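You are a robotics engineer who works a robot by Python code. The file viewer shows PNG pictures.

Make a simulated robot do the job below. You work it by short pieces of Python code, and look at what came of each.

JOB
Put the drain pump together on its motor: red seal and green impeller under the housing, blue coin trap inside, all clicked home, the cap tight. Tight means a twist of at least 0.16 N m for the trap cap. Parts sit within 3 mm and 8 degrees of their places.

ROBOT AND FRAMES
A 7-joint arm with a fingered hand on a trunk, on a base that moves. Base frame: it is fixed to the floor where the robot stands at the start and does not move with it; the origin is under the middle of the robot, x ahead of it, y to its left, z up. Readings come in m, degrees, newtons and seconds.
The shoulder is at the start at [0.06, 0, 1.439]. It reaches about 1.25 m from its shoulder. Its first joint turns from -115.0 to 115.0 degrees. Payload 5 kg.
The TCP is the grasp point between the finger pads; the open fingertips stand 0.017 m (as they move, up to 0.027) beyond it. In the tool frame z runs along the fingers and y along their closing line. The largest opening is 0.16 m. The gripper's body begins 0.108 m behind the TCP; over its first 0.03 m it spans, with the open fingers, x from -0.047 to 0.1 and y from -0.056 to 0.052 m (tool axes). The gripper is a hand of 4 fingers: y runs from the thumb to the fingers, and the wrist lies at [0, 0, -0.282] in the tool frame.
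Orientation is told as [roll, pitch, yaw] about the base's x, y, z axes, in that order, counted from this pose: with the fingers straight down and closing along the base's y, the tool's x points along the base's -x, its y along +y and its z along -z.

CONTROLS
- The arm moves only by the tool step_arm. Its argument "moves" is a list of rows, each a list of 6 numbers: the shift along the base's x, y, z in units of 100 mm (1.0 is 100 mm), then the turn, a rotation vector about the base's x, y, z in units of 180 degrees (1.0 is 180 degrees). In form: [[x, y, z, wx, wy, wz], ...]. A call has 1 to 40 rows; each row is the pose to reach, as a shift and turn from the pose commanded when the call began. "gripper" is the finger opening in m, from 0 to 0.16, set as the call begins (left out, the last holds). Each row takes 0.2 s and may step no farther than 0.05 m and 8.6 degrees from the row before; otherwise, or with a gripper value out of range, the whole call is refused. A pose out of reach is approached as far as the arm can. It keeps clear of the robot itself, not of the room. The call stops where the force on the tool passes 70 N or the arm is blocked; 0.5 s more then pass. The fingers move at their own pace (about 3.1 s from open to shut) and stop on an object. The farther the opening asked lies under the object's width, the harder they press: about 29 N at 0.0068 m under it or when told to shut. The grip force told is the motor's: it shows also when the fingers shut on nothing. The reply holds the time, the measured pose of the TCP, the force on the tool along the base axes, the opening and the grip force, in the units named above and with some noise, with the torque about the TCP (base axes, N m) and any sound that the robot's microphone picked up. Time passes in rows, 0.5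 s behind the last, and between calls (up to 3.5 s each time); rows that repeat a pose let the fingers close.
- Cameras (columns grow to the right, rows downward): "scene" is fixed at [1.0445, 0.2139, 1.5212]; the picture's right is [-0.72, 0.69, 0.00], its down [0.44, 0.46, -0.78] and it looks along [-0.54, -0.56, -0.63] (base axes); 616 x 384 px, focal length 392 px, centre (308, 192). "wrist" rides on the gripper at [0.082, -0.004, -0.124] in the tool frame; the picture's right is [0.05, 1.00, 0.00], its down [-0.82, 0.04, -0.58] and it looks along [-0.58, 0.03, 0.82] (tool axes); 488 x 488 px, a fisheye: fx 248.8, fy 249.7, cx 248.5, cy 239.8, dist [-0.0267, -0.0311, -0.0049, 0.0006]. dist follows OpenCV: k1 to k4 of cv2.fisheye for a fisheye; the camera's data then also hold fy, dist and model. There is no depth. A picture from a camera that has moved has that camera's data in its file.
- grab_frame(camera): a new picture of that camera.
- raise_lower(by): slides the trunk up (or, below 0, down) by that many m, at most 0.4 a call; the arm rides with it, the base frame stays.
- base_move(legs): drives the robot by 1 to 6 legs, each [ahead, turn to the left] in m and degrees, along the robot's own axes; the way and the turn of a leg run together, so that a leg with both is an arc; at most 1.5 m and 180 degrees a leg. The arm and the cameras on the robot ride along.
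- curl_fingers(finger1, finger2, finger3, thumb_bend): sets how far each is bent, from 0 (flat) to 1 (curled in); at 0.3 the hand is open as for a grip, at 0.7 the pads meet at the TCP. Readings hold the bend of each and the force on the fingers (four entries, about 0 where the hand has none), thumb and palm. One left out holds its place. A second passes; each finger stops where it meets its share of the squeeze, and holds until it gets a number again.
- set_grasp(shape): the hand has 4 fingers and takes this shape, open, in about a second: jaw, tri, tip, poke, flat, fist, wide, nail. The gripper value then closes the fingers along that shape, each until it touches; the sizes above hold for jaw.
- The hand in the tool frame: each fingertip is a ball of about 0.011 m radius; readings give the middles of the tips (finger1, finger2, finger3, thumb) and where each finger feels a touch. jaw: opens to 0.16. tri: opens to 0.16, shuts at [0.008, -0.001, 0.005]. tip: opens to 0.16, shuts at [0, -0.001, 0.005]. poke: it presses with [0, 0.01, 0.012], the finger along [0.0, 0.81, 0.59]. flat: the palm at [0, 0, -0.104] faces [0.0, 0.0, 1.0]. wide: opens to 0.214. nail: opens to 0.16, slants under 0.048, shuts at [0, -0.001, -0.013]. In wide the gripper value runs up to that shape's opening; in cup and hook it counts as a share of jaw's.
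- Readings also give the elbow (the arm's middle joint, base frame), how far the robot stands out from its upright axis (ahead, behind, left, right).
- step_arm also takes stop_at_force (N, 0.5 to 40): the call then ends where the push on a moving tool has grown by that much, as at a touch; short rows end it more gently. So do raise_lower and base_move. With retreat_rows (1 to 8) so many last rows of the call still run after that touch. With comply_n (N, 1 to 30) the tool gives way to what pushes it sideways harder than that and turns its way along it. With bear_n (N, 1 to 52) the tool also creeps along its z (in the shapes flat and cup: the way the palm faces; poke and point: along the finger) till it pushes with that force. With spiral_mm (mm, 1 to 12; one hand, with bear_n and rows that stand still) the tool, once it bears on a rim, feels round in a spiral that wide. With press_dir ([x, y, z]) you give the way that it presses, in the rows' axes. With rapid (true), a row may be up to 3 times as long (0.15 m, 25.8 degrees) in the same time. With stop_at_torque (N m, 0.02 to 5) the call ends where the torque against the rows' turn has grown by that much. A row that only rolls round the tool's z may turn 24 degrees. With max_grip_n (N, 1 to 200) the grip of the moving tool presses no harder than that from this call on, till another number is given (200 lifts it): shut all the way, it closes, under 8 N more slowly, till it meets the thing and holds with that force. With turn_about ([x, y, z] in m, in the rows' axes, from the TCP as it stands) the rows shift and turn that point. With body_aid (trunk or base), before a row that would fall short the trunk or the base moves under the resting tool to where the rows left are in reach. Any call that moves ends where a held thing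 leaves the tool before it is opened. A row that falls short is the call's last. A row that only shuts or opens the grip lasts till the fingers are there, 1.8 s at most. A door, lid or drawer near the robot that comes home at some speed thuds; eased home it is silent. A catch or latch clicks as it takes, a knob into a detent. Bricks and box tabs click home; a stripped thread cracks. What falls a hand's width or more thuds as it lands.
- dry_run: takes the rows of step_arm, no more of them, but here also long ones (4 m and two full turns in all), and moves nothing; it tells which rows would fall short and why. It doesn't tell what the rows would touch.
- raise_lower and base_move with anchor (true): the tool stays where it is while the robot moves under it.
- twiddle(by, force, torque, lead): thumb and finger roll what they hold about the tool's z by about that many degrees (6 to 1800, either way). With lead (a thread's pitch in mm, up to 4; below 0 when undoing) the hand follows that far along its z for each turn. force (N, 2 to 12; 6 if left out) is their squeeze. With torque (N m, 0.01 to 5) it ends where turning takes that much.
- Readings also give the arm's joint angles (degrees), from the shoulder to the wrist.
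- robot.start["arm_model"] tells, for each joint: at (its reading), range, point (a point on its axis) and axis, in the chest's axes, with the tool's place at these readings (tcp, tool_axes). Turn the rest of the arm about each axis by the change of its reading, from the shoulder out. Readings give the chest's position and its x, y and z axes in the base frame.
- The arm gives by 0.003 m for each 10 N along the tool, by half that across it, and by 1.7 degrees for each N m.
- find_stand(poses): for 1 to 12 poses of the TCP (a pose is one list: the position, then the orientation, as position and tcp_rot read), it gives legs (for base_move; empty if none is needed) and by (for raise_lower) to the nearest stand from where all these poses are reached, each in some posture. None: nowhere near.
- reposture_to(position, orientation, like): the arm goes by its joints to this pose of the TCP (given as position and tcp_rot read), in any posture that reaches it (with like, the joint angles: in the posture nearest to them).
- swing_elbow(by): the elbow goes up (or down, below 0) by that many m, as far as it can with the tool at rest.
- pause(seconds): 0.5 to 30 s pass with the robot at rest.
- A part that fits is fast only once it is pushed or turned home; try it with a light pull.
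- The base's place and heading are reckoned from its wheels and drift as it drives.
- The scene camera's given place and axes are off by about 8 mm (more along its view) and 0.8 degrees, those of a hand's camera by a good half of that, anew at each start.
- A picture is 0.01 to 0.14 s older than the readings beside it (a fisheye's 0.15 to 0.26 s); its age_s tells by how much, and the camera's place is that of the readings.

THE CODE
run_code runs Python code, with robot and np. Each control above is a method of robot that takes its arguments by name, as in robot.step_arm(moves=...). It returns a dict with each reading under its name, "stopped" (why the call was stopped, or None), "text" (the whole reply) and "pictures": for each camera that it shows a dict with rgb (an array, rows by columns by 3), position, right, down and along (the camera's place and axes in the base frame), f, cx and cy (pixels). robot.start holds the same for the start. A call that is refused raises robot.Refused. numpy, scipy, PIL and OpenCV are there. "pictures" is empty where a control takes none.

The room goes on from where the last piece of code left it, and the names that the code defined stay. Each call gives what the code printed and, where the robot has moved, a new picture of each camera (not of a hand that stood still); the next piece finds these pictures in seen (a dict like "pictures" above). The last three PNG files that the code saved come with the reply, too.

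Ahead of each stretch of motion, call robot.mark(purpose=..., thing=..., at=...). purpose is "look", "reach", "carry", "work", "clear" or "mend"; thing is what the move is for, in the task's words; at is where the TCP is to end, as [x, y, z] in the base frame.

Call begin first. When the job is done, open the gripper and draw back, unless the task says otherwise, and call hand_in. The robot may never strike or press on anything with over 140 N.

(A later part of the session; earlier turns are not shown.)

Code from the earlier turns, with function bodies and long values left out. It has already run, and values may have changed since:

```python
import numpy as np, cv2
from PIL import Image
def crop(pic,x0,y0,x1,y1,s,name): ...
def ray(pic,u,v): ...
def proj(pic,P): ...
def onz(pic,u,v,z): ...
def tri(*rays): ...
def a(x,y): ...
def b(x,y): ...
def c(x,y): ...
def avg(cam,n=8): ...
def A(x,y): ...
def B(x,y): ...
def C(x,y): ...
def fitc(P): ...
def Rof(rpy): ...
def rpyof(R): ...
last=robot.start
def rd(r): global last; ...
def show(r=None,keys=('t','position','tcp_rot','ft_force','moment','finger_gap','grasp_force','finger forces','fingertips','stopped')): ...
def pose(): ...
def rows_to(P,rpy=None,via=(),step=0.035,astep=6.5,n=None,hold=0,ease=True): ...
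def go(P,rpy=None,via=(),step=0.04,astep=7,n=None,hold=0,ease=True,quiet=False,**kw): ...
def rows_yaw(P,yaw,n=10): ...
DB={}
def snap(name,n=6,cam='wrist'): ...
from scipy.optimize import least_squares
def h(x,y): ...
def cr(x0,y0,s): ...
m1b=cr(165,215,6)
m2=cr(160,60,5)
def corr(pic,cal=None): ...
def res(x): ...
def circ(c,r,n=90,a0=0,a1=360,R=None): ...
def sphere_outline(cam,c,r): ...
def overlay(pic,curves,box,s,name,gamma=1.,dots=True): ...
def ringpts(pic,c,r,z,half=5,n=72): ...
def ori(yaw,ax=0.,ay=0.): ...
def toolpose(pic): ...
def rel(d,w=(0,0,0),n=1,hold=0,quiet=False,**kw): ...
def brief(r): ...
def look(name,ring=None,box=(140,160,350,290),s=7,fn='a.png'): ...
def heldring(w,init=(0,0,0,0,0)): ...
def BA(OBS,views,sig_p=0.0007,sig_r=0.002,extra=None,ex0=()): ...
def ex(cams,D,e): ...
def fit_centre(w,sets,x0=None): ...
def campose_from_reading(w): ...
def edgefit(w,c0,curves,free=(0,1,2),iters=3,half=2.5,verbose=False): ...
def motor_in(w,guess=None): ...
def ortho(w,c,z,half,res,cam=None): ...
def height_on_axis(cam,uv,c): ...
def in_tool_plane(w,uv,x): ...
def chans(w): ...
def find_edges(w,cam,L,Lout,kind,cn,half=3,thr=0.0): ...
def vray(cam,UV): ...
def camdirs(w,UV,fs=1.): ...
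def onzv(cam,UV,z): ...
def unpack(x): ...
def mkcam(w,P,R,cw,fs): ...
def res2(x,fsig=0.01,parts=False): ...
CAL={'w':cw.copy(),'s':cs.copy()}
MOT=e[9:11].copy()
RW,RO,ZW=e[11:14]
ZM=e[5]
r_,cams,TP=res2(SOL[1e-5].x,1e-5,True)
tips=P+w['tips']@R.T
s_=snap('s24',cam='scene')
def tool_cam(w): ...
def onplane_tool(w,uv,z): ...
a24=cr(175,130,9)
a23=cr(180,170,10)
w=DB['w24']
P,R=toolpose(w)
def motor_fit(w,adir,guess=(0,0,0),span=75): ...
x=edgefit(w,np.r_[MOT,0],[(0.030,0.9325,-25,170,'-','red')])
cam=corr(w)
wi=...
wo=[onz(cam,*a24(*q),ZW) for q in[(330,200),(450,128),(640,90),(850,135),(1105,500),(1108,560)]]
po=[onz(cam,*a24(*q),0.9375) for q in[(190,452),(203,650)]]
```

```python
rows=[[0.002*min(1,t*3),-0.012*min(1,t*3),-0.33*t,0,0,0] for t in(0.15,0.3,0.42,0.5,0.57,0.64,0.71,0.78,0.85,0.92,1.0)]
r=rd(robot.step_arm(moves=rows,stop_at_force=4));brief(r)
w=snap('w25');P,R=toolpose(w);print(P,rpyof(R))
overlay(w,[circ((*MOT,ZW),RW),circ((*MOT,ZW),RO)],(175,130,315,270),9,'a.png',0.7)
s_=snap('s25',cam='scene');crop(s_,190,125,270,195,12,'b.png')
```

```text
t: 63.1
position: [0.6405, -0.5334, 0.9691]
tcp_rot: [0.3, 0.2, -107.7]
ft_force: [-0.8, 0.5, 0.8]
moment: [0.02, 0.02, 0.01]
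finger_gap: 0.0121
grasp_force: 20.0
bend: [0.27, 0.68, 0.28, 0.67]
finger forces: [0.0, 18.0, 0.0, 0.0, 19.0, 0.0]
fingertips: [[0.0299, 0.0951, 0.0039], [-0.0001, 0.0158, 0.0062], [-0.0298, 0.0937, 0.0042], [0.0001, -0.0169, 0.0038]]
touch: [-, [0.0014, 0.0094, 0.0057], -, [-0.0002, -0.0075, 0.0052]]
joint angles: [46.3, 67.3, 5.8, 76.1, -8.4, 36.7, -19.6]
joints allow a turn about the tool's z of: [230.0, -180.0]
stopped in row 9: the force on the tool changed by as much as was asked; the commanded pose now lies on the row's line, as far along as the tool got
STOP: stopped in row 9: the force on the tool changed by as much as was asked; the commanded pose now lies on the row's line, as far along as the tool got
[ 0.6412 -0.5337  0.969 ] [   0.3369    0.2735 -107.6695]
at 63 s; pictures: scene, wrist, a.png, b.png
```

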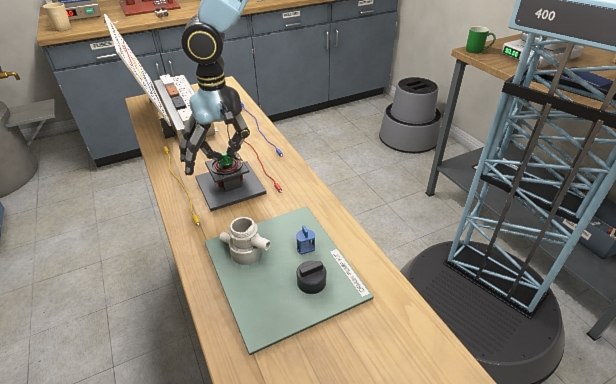

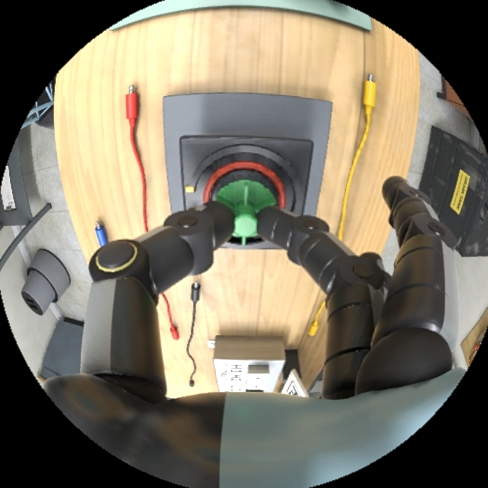

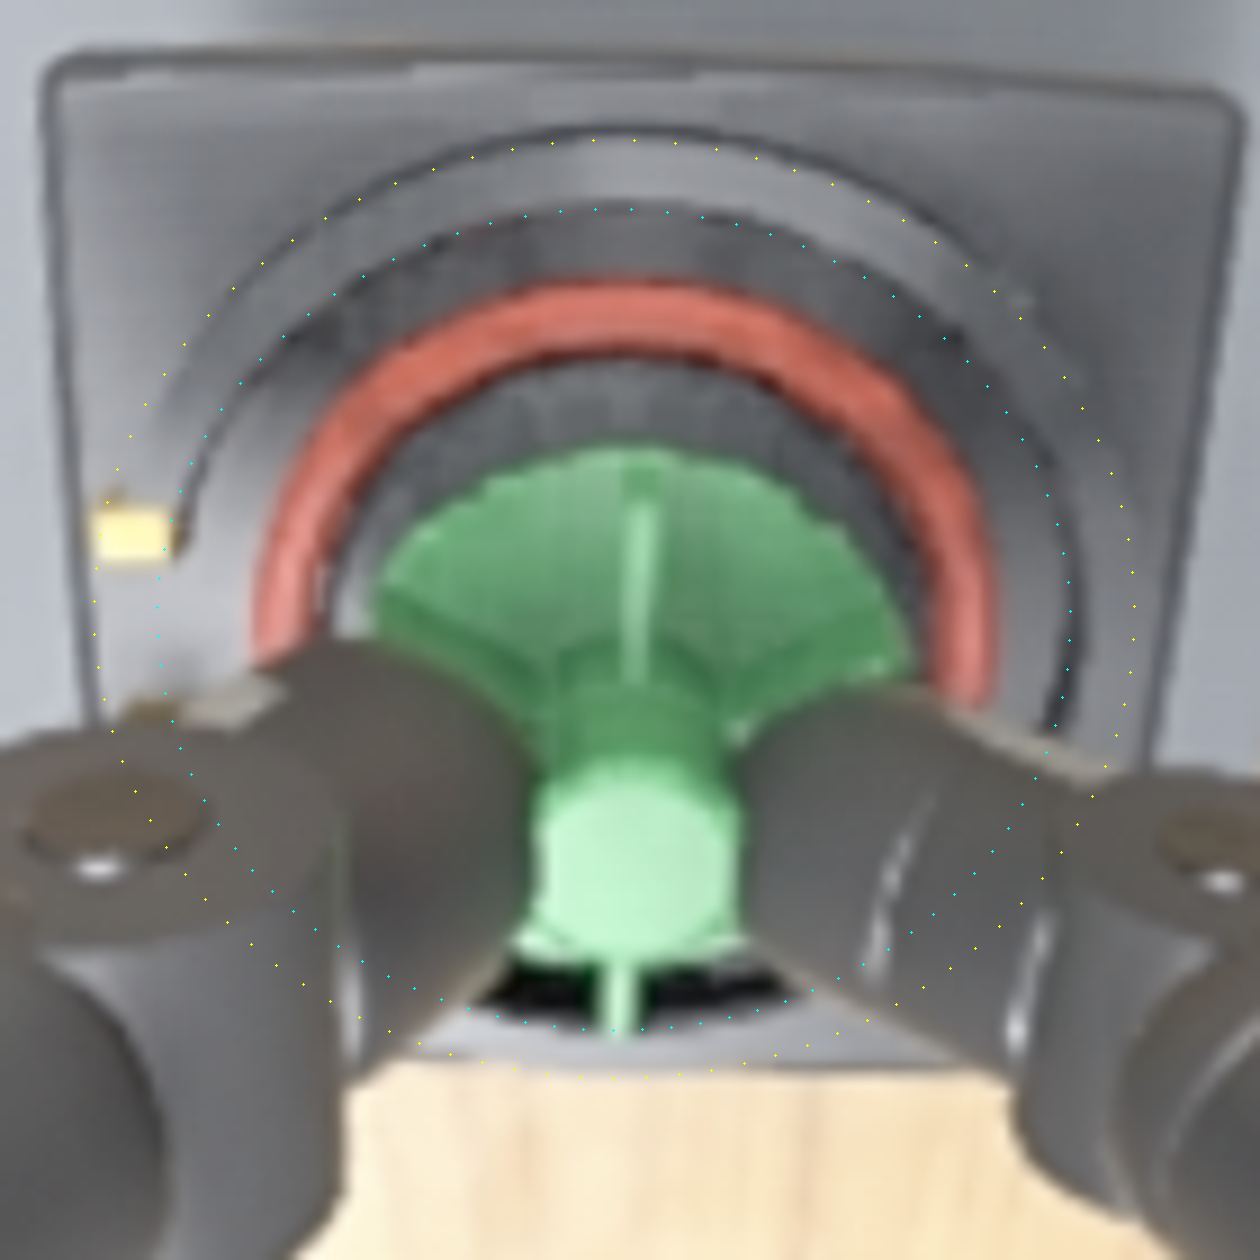

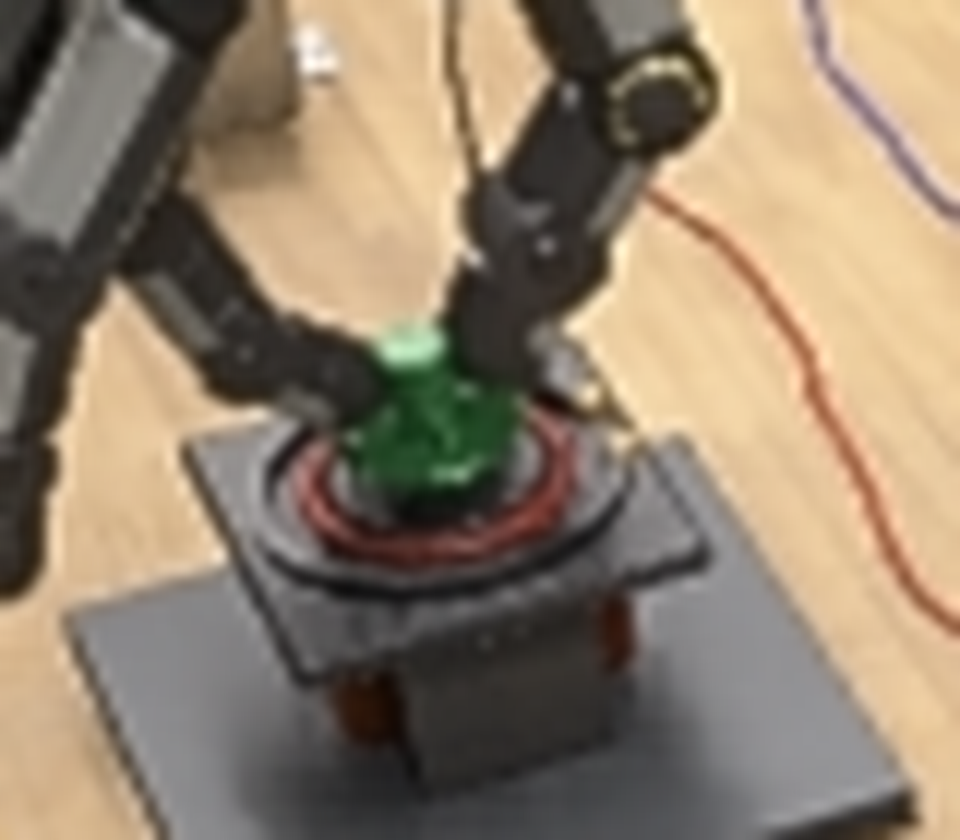

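```python
w=DB['w25'];P,R=toolpose(w);cam=corr(w)
wi=[onz(cam,*a24(*q),ZW) for q in[(178,535),(215,430),(290,330),(400,250),(620,202),(800,235),(950,335),(1050,470),(1087,620),(1065,730),(620,1032),(760,1015),(500,1012)]];cw_=fitc(wi);print(cw_)
wo=[onz(cam,*a24(*q),ZW) for q in[(330,222),(450,160),(620,135),(820,172),(900,215)]];print(fitc(wo))
print('motor in tool',R.T@(np.r_[cw_[0],0.945]-P))
print('hub',onplane_tool(w,a24(637,870),0.0015),(onplane_tool(w,a24(643,505),0.013)+onplane_tool(w,a24(618,1040),0.013))/2,fitc([onplane_tool(w,a24(*q),0.023) for q in[(370,610),(450,510),(540,463),(645,443),(760,470),(850,545),(905,650)]]))
```

```text
(array([ 0.6405, -0.5338]), np.float64(0.03593279070894736), np.float64(0.0002487837605716006))
(array([ 0.6412, -0.5303]), np.float64(0.03759127051077178), np.float64(7.75218578024416e-05))
motor in tool [-0.0004 -0.0007  0.024 ]
hub [-0.0009  0.0006  0.0015] [-0.0015 -0.      0.013 ] (array([0.0001, 0.    ]), np.float64(0.02036670730878431), np.float64(0.000199649762529014))
at 63 s; pictures: none, as the robot has not moved
```

```python
robot.mark(purpose='work',thing='green impeller',at=[0.640,-0.5338,0.962])
d=R@np.array([0,-0.0009,0]);d[2]=0
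rel(d,n=1,hold=8,bear_n=18)
w=snap('w26');P,R=toolpose(w);print(P,rpyof(R))
overlay(w,[circ((*MOT,ZW),RW),circ((*MOT,ZW),RO)],(175,130,315,270),9,'a.png',0.7)
s_=snap('s26',cam='scene');crop(s_,190,125,270,195,12,'b.png')
```

```text
t: 65.1
position: [0.6402, -0.5344, 0.9595]
tcp_rot: [0.7, 0.2, -107.7]
ft_force: [-3.3, -1.0, 17.2]
mean force: [-2.1, -1.16, 14.53]
moment: [-0.02, -0.03, -0.01]
finger_gap: 0.0126
grasp_force: 19.8
bend: [0.27, 0.68, 0.28, 0.67]
finger forces: [0.0, 25.6, 0.0, 0.0, 26.8, 0.1]
fingertips: [[0.0299, 0.0951, 0.0039], [0.0003, 0.0154, 0.0048], [-0.0298, 0.0937, 0.0042], [0.0001, -0.0171, 0.003]]
touch: [-, [0.0005, 0.0094, 0.0092], -, [0.0001, -0.0092, 0.0053]]
joint angles: [46.3, 68.2, 5.7, 75.7, -8.4, 35.9, -19.6]
joints allow a turn about the tool's z of: [230.0, -180.0]
heard: snap
[ 0.6397 -0.5337  0.9592] [   0.6514    0.1727 -107.6781]
at 65 s; pictures: scene, wrist, a.png, b.png
```

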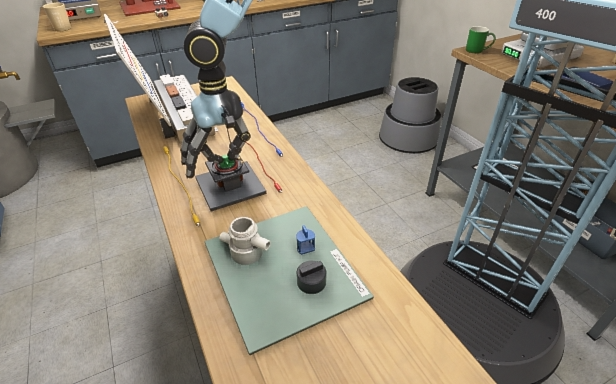

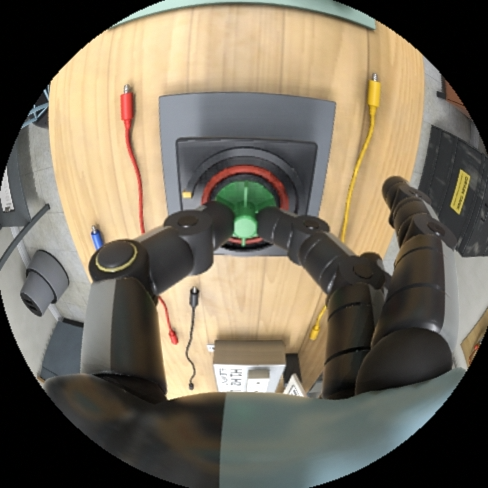

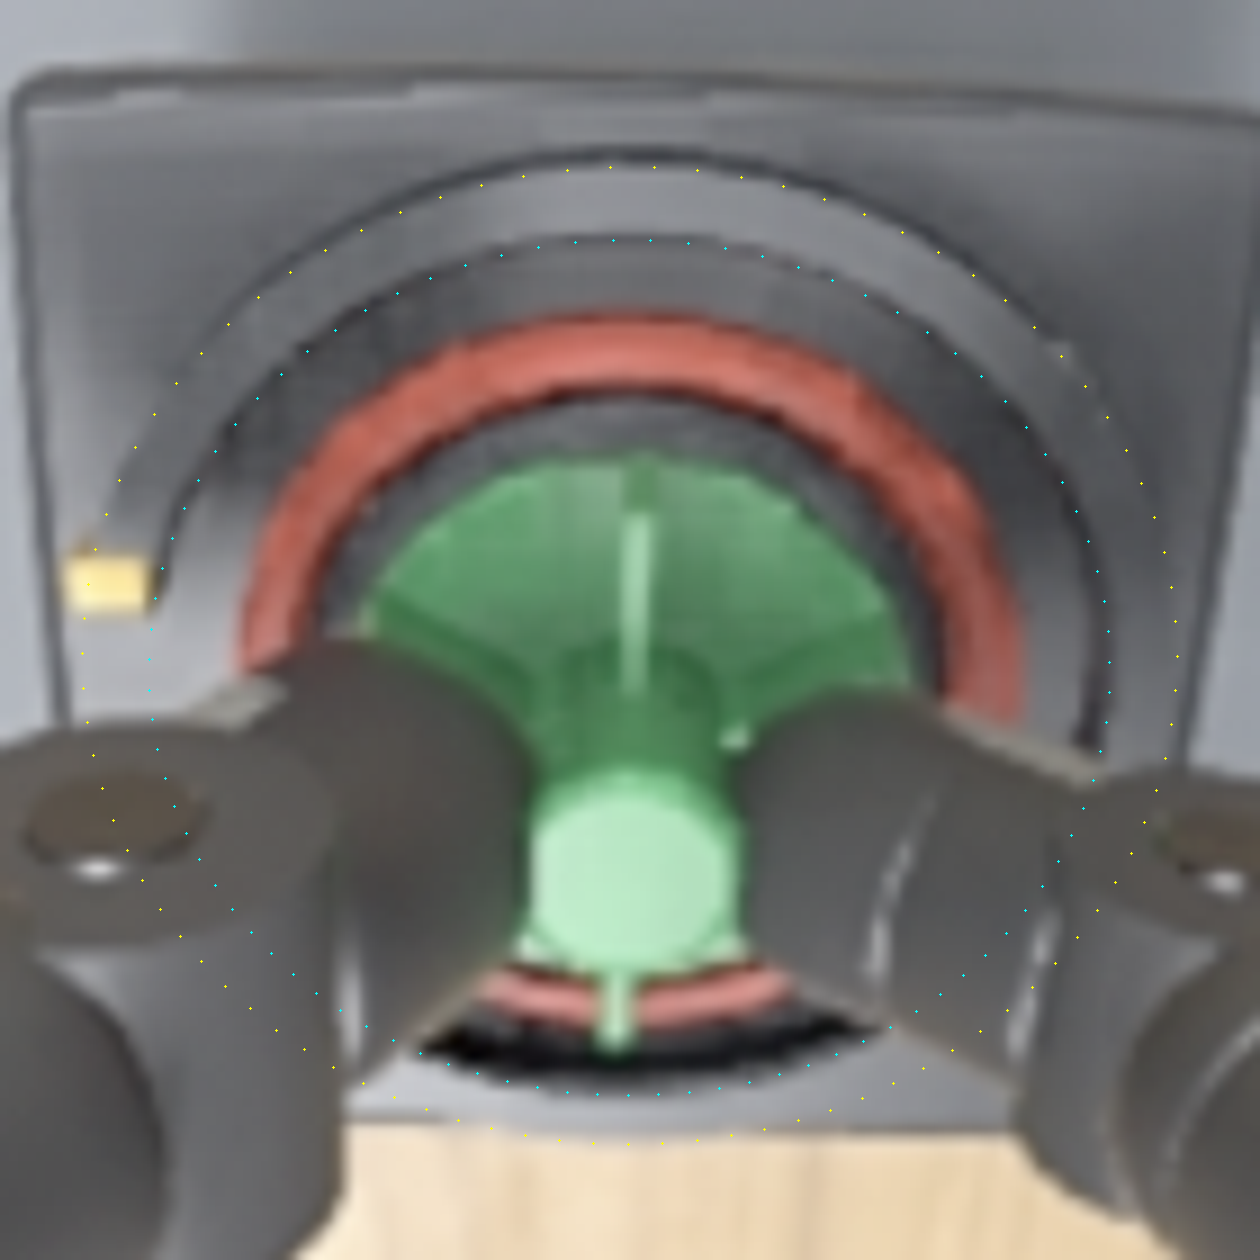

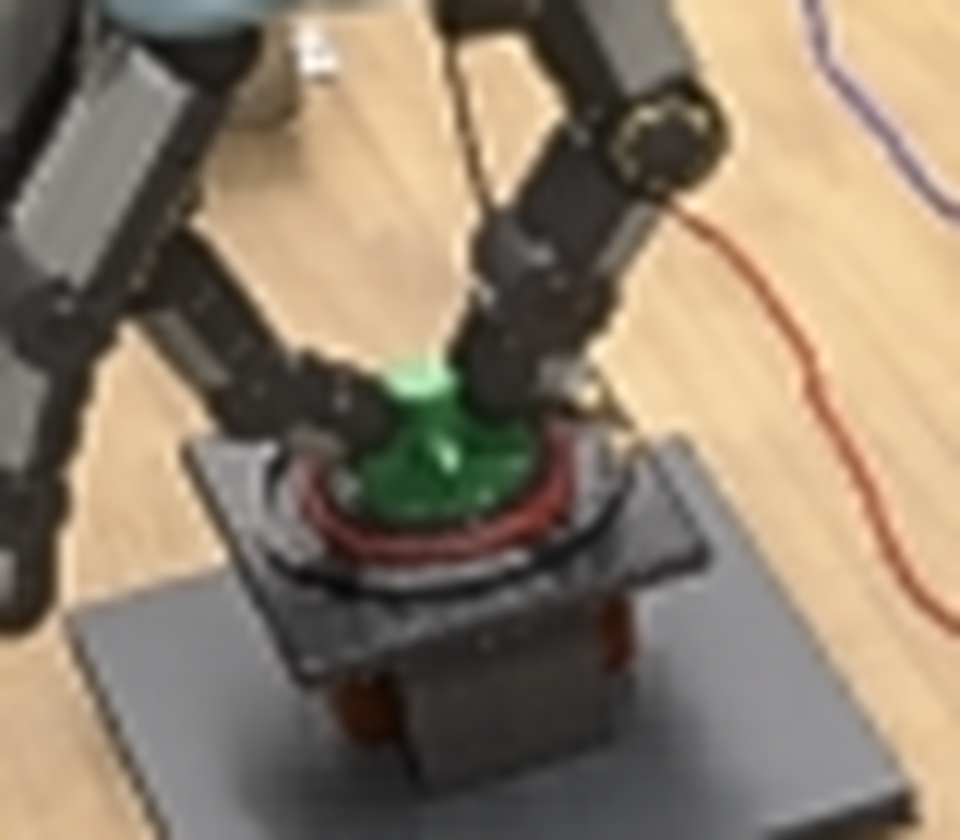

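```python
rel((0,0,0.008),n=3,hold=2)
```

```text
t: 66.2
position: [0.6391, -0.5342, 0.9599]
tcp_rot: [0.5, 0.1, -107.7]
ft_force: [-0.8, -1.6, 2.4]
mean force: [-0.58, -2.75, 0.84]
moment: [-0.04, -0.05, 0.0]
finger_gap: 0.0121
grasp_force: 19.6
bend: [0.27, 0.68, 0.28, 0.67]
finger forces: [0.0, 22.7, 0.0, 0.1, 20.5, 0.0]
fingertips: [[0.0299, 0.0951, 0.0039], [-0.0003, 0.0159, 0.006], [-0.0298, 0.0937, 0.0042], [0.0001, -0.0171, 0.003]]
touch: [-, [0.0007, 0.0079, 0.008], -, [0.0001, -0.0076, 0.0037]]
joint angles: [46.2, 68.0, 5.7, 75.9, -8.4, 36.0, -19.6]
joints allow a turn about the tool's z of: [230.0, -180.0]
at 66 s; pictures: scene, wrist
```

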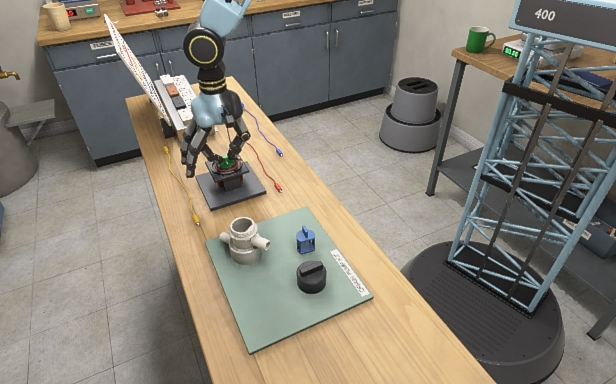

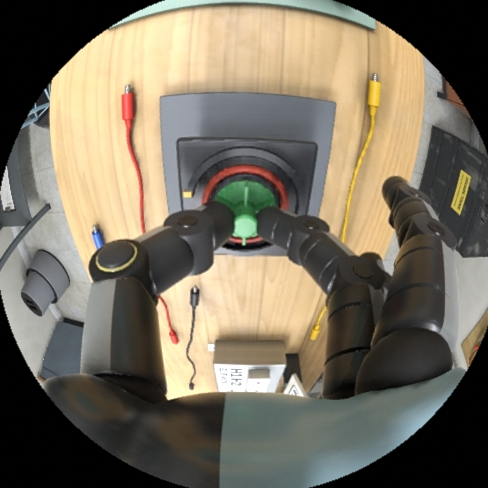

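```python
rel((0,0,0.0025),n=1,hold=2)
```

```text
t: 66.9
position: [0.6391, -0.5341, 0.9603]
tcp_rot: [0.5, 0.1, -107.7]
ft_force: [-0.1, -3.3, -4.0]
mean force: [0.17, -3.26, -2.92]
moment: [-0.08, -0.05, -0.02]
finger_gap: 0.0123
grasp_force: 20.1
bend: [0.27, 0.68, 0.28, 0.67]
finger forces: [0.0, 21.3, 0.1, 0.0, 18.4, 0.0]
fingertips: [[0.0299, 0.0951, 0.0039], [-0.0003, 0.0159, 0.006], [-0.0298, 0.0937, 0.0042], [0.0001, -0.0171, 0.003]]
touch: [-, [0.0015, 0.0098, 0.0079], -, [-0.0002, -0.009, 0.0037]]
joint angles: [46.2, 67.9, 5.7, 76.0, -8.4, 36.0, -19.6]
joints allow a turn about the tool's z of: [230.0, -180.0]
at 67 s; pictures: scene, wrist
```

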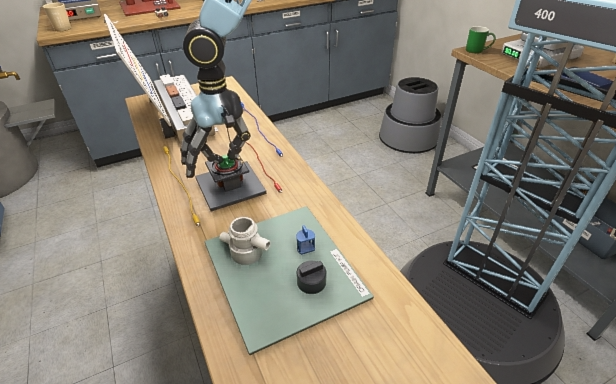

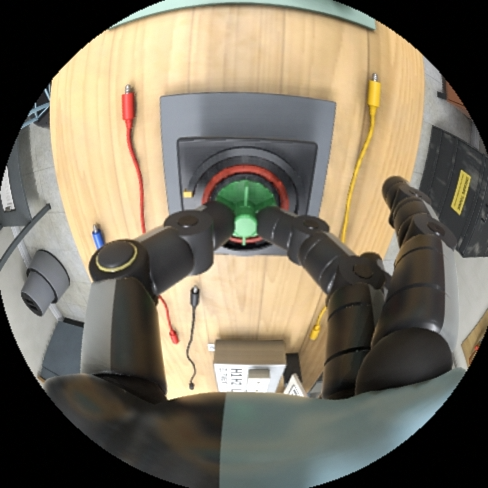

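```python
hz=cr(195,255,10);cam21=cams['w21'];cam2=cams['w2'];cam1=cams['w1'];cs0=cams['s0']
HO={'base':{'w21':[hz(*q) for q in[(300,200),(380,125),(480,88),(600,75),(720,92),(830,150),(895,230)]],'s0':[A(*q) for q in[(262,500),(320,572),(410,597),(500,570)]],'w1':[m1b(*q) for q in[(280,385),(330,362),(380,357)]]},
    'rim_o':{'w21':[hz(*q) for q in[(298,1040),(400,952),(600,920),(800,955),(897,1045),(800,1140),(600,1180),(400,1135)]],'w2':[m2(*q) for q in[(122,410),(170,290),(265,262),(360,300),(405,410),(370,495),(270,540),(165,497)]]},
    'rim_i':{'w21':[hz(*q) for q in[(347,1040),(440,970),(600,945),(770,972),(852,1045),(770,1122),(600,1155),(440,1120)]],'w2':[m2(*q) for q in[(143,400),(185,308),(262,283),(345,318),(385,410),(350,480),(265,513),(180,475)]]},
    'collar':{'w21':[hz(*q) for q in[(242,900),(300,815),(420,762),(600,735),(780,762),(900,820),(945,895),(270,970),(920,965)]]},
    'shoulder':{'w21':[hz(*q) for q in[(510,378),(620,360),(750,378),(870,445),(945,530),(962,590),(930,670),(225,620),(270,695)]],'s0':[A(*q) for q in[(243,400),(290,465),(380,490),(465,470)]]},
    'neck_bot':{'w21':[hz(*q) for q in[(330,870),(420,815),(600,785),(780,815),(880,880)]]}}
keys=list(HO)
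def fh(x):
    r=[]
    for i,k in enumerate(keys):
        rr,z=x[2+2*i:4+2*i]
        for v,L in HO[k].items():
            for uv in L:
                P=onz(cams[v],*uv,z);r.append((np.hypot(P[0]-x[0],P[1]-x[1])-rr)/0.0005)
    r+=[(x[3]-ZM)/.0002,(x[5]-x[7])/.0002]
    return r
sh=least_squares(fh,[.752,-.308,.034,ZM,.025,.953,.021,.953,.03,.94,.034,.905,.025,.94],x_scale=.001,loss='soft_l1');HC=sh.x[:2]
print(HC,np.std(sh.fun));[print(k,sh.x[2+2*i],sh.x[3+2*i]-ZM) for i,k in enumerate(keys)]
for z in(0.012,0.015):
    lug=[onz(cam2,*m2(*q),ZM+z) for q in[(463,308),(501,308),(501,360),(463,360)]];print(np.array(lug)[:,:2]-HC,np.degrees(np.arctan2(*(np.mean(lug,0)[:2]-HC)[::-1])))
print('ports',[onz(cam2,*m2(*q),ZM+z)[:2]-HC for q,z in[((248,67),.022),((343,63),.022),((248,655),.055),((347,650),.055)]])
print('flat',[onz(cam2,*m2(*q),ZM+.08)[:2]-HC for q in[(183,472),(358,470)]])
Image.fromarray(np.hstack([ortho(DB['w2'],HC,ZM+z,0.07,0.0002,cam2) for z in(0.012,0.085)]).astype(np.uint8)).save('a.png')
```

```text
[ 0.751  -0.3078] 1.4163736074828595
base 0.03362565650257486 0.00011251029287517866
rim_o 0.024626285236939133 0.08621149990066856
rim_i 0.020288606138349166 0.08593617291049405
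collar 0.029770567986542578 0.072915619274882
shoulder 0.034653710710168296 0.037877724322108675
neck_bot 0.024696189236772595 0.07404908042457015
[[-0.0314 -0.0167]
 [-0.0395 -0.0194]
 [-0.0434 -0.0076]
 [-0.0353 -0.0049]] -162.02731962008156
[[-0.0312 -0.017 ]
 [-0.0392 -0.0197]
 [-0.0431 -0.0081]
 [-0.0351 -0.0054]] -161.3439350327047
ports [array([ 0.0297, -0.0588]), array([ 0.0106, -0.0645]), array([-0.0083,  0.0614]), array([-0.0281,  0.0543])]
flat [array([0.0115, 0.0177]), array([-0.0188,  0.0089])]
at 67 s; pictures: a.png
```

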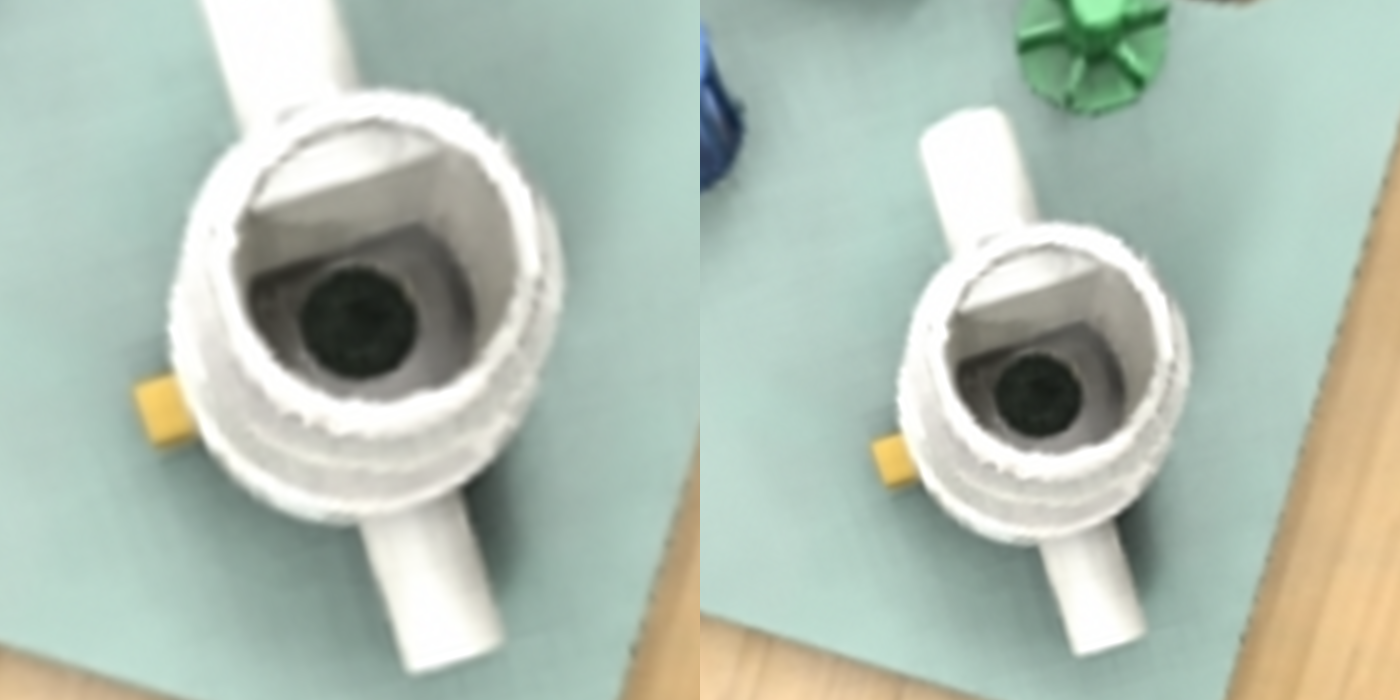

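```python
robot.mark(purpose='clear',thing='green impeller',at=[0.645,-0.522,1.005])
p0,Rc=pose()
rows=[[0,0,-0.015,0,0,0],[0,0,0.02,0,0,0],[0,0,0.10,0,0,0],[0.01,0.02,0.22,0,0,2/180],[0.03,0.06,0.35,0,0,7/180],[0.06,0.12,0.44,0,0,13/180]]
r=rd(robot.step_arm(moves=rows,gripper=0.05,max_grip_n=200));brief(r)
w=snap('w27');overlay(w,[],(185,120,325,260),8,'a.png',0.8)
if not r['stopped']:
    robot.mark(purpose='reach',thing='housing',at=[0.751,-0.3078,0.9565])
    r=rd(robot.set_grasp(shape='jaw'))
    go((0.751,-0.3078,1.0),(0,0,17.7),via=[(0.70,-0.41,1.025)],astep=8.2,hold=2,gripper=0.08,quiet=True);brief(last)
    w=snap('w28');P,R=toolpose(w);print(P,rpyof(R))
    overlay(w,[circ((*HC,ZM),0.034),circ((*HC,ZM+.086),0.0246),circ((*HC,ZM+.0735),0.030)],(165,110,335,270),8,'b.png',1.3)
```

```text
t: 68.6
position: [0.6463, -0.5215, 1.0062]
tcp_rot: [0.3, 0.3, -94.3]
ft_force: [-0.4, 0.8, 0.2]
moment: [0.03, 0.03, 0.0]
finger_gap: 0.0502
grasp_force: 0.1
bend: [0.01, 0.58, 0.02, 0.58]
finger forces: [0.1, 0.1, 0.0, 0.0, 0.0, 0.0]
fingertips: [[0.03, 0.1242, -0.0143], [-0.0001, 0.035, 0.0062], [-0.0299, 0.1241, -0.0152], [0.0003, -0.0377, 0.0038]]
joint angles: [47.3, 63.7, 8.9, 78.7, -12.1, 38.5, -29.6]
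joints allow a turn about the tool's z of: [250.0, -170.0]
t: 73.9
position: [0.7505, -0.3075, 1.0004]
tcp_rot: [-0.1, -0.3, 17.6]
ft_force: [-0.7, -0.1, 0.2]
mean force: [0.04, -0.09, 0.14]
moment: [0.02, -0.01, -0.03]
finger_gap: 0.0796
grasp_force: 0.1
bend: [0.5, 0.5, 0.5, 0.5]
finger forces: [0.0, 0.0, 0.0, 0.0, 0.0, 0.0]
fingertips: [[0.0295, 0.0497, 0.0064], [0.0008, 0.0506, 0.0066], [-0.0304, 0.0496, 0.0068], [-0.0001, -0.0532, 0.0039]]
joint angles: [43.4, 66.5, 30.1, 84.1, -43.8, 41.4, -102.2]
joints allow a turn about the tool's z of: [340.0, -80.0]
[ 0.7507 -0.3066  1.0001] [ 0.0565 -0.1299 17.6239]
at 74 s; pictures: scene, wrist, a.png, b.png
```

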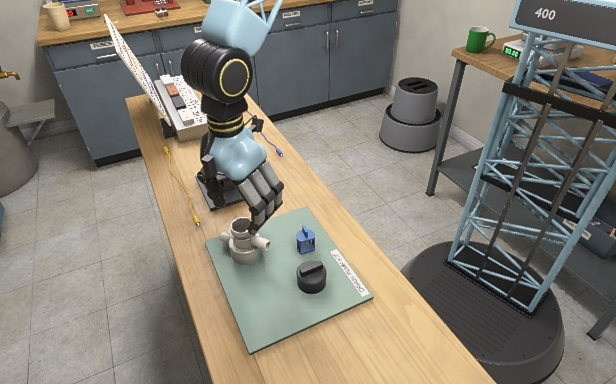

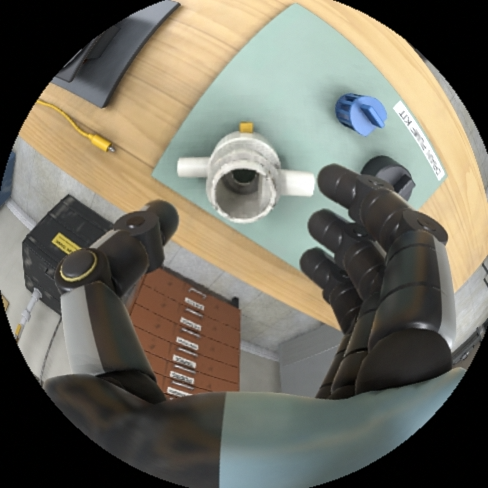

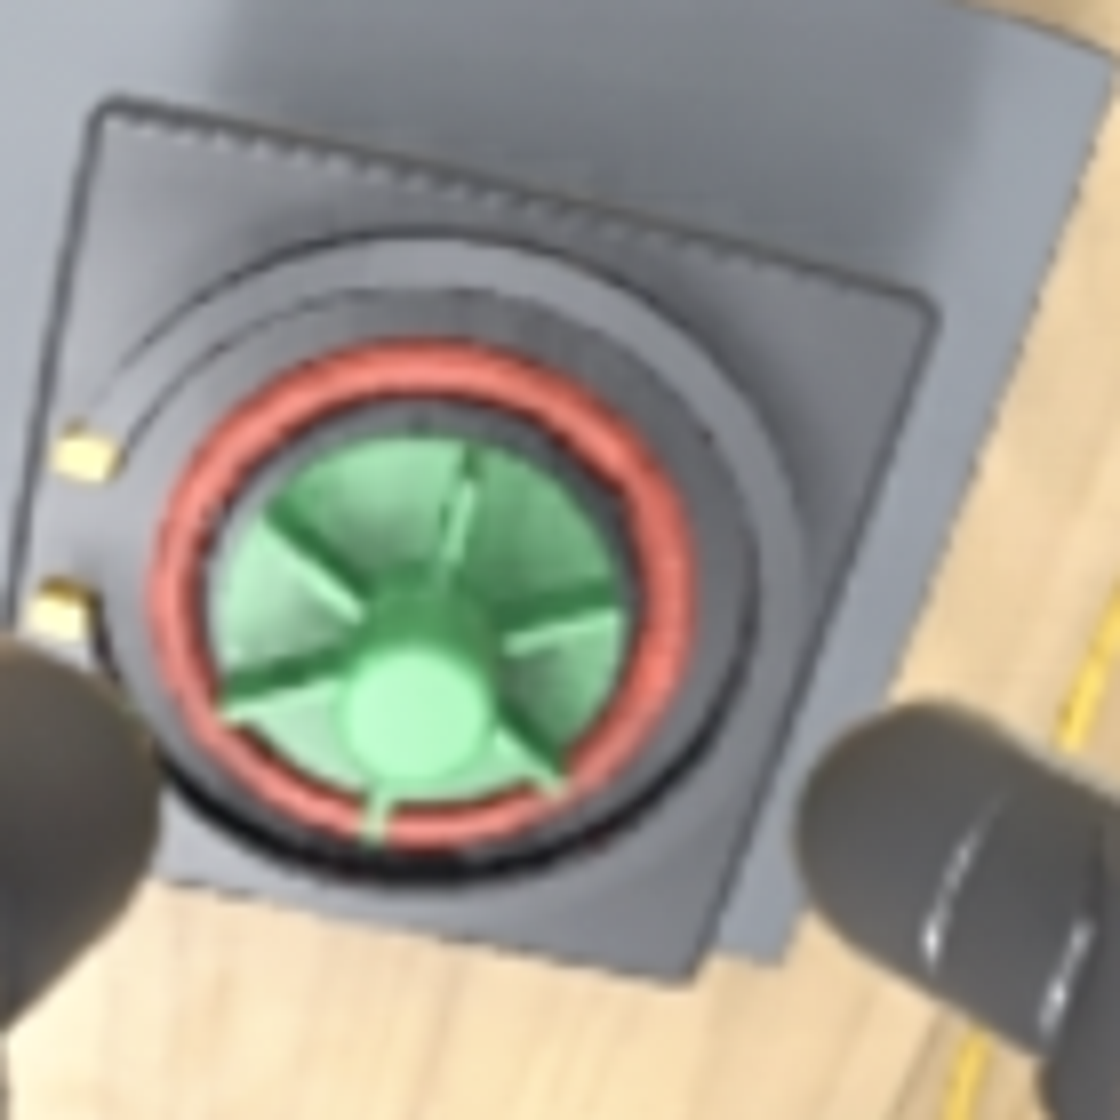

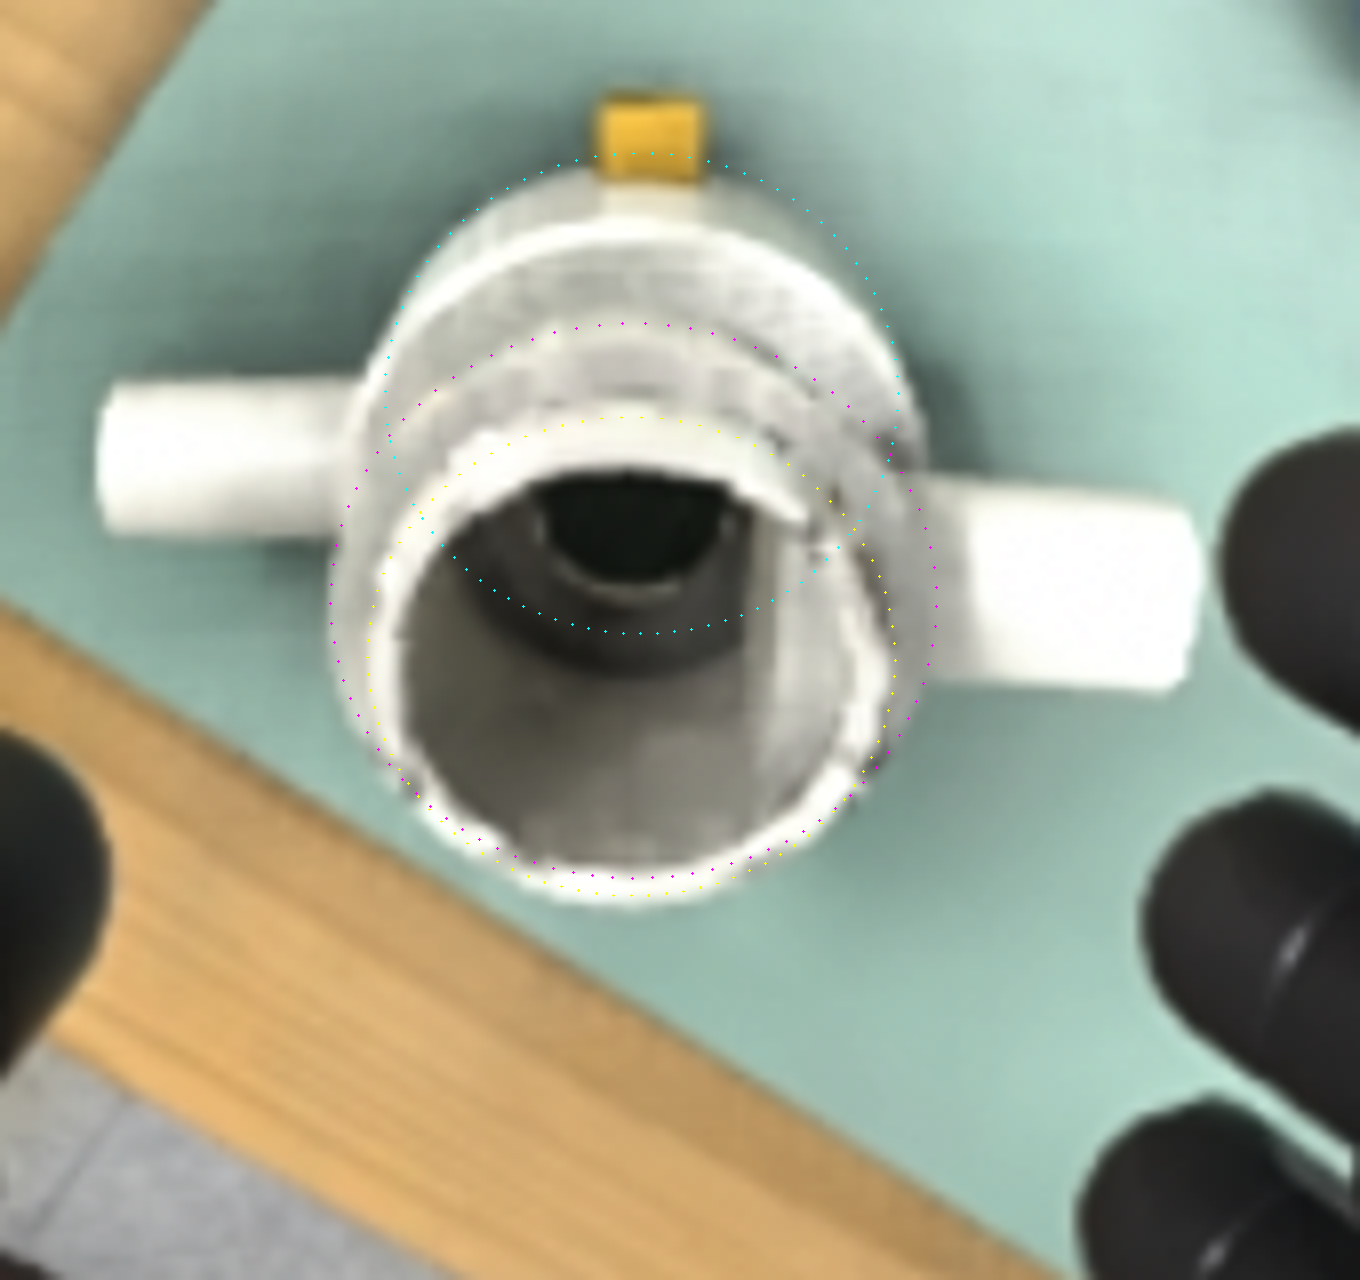

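```python
a28=cr(165,110,8);w=DB['w28'];cam=corr(w);P,R=toolpose(w)
ri=[onz(cam,*a28(*q),ZM+.086) for q in[(630,470),(520,490),(435,565),(400,670),(430,775),(520,848),(630,868),(750,845),(830,770),(850,680),(735,490)]];ci=fitc(ri);print(ci)
ro_=[onz(cam,*a28(*q),ZM+.086) for q in[(368,660),(410,800),(500,875),(630,908),(760,875),(850,800)]];print(fitc(ro_))
sh_=[onz(cam,*a28(*q),ZM+.038) for q in[(630,215),(500,245),(400,330),(345,440),(760,240),(860,315),(925,440)]];print(fitc(sh_))
ba=[onz(cam,*a28(*q),ZM) for q in[(560,172),(480,212),(420,280),(740,178),(800,215)]];print([np.linalg.norm(b_[:2]-ci[0]) for b_ in ba])
for z in(.008,.012):
    lug=np.array([onz(cam,*a28(*q),ZM+z) for q in[(597,103),(706,105),(704,180),(600,178)]]);print((lug-np.r_[ci[0],0])@R)
pt=np.array([onz(cam,*a28(*q),ZM+z) for q,z in[((120,382),.022),((115,533),.022),((340,376),.022),((320,538),.022),((1170,505),.055),((1165,692),.055),((950,478),.055),((945,682),.055)]])
print((pt-np.r_[ci[0],0])@R)
print('centre in tool',R.T@(np.r_[ci[0],ZM+.086]-P))
```

```text
(array([ 0.7521, -0.3078]), np.float64(0.021055062558186156), np.float64(0.00032799572192386594))
(array([ 0.7524, -0.3075]), np.float64(0.02450510600754157), np.float64(8.043895893586602e-05))
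(array([ 0.7516, -0.3078]), np.float64(0.03387588498643024), np.float64(0.0001729692319106285))
[np.float64(0.03409762081550154), np.float64(0.03408254949034638), np.float64(0.03373357011038387), np.float64(0.03435873196737209), np.float64(0.034001142110196114)]
[[ 0.0407 -0.0062 -0.8764]
 [ 0.0411  0.007  -0.8764]
 [ 0.0314  0.0074 -0.8764]
 [ 0.031  -0.0054 -0.8764]]
[[ 0.0413 -0.0061 -0.8804]
 [ 0.0417  0.0069 -0.8804]
 [ 0.0321  0.0073 -0.8804]
 [ 0.0317 -0.0053 -0.8804]]
[[ 0.0071 -0.0632 -0.8904]
 [-0.0131 -0.065  -0.8904]
 [ 0.0079 -0.0355 -0.8904]
 [-0.0136 -0.0382 -0.8904]
 [ 0.0086  0.0585 -0.9233]
 [-0.0138  0.0616 -0.9233]
 [ 0.0094  0.034  -0.9233]
 [-0.0146  0.0363 -0.9233]]
centre in tool [-0.0009 -0.0016  0.0458]
at 74 s; pictures: none, as the robot has not moved
```

```python
d=R@np.array([-0.0009,-0.0014,0]);d[2]=-0.0440
rows=[[*(d*10*np.array([min(1,t*2),min(1,t*2),t])),0,0,0] for t in(0.2,0.45,0.7,0.9,1.0)]
r=rd(robot.step_arm(moves=[[float(v) for v in q] for q in rows],gripper=0.066));brief(r)
rel((0,0,0),n=1,hold=4,gripper=0.0,max_grip_n=29)
w=snap('w29');P,R=toolpose(w);print(P,rpyof(R))
overlay(w,[circ((0.752,-0.3078,ZM),0.034),circ((0.752,-0.3078,ZM+.086),0.0246),circ((0.752,-0.3078,ZM+.0735),0.030)],(160,125,340,290),7,'a.png',1.1)
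s_=snap('s29',cam='scene');crop(s_,205,190,295,275,11,'b.png')
```

```text
t: 75.3
position: [0.7519, -0.3086, 0.9568]
tcp_rot: [-0.1, -0.3, 17.6]
ft_force: [0.5, -0.4, 0.0]
moment: [-0.04, -0.03, 0.0]
finger_gap: 0.0656
grasp_force: 0.0
bend: [0.54, 0.54, 0.54, 0.54]
finger forces: [0.0, 0.0, 0.0, 0.0, 0.1, 0.0]
fingertips: [[0.03, 0.0426, 0.0059], [0.0002, 0.0427, 0.0062], [-0.0299, 0.043, 0.0059], [-0.0002, -0.0458, 0.004]]
joint angles: [42.2, 70.3, 28.5, 81.8, -44.7, 39.4, -102.1]
joints allow a turn about the tool's z of: [340.0, -80.0]
t: 77.6
position: [0.7519, -0.3084, 0.9568]
tcp_rot: [-0.1, -0.3, 17.6]
ft_force: [-0.5, 0.6, 1.6]
mean force: [-0.04, 0.04, 0.0]
moment: [0.0, -0.01, 0.03]
finger_gap: 0.0349
grasp_force: 0.1
bend: [0.67, 0.58, 0.68, 0.58]
finger forces: [0.7, 0.1, 1.3, 0.0, 1.1, 0.1]
fingertips: [[0.0288, 0.0156, 0.0069], [-0.0009, 0.0357, 0.0073], [-0.0301, 0.0142, 0.0057], [-0.0007, -0.0384, 0.0044]]
touch: [[0.0216, 0.0112, 0.0083], -, [-0.0222, 0.0129, 0.0103], [0.0, -0.0262, 0.0042]]
joint angles: [42.2, 70.3, 28.5, 81.8, -44.7, 39.4, -102.1]
joints allow a turn about the tool's z of: [340.0, -80.0]
[ 0.7512 -0.3069  0.9563] [ 0.0724 -0.1314 17.5205]
at 78 s; pictures: scene, wrist, a.png, b.png
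```

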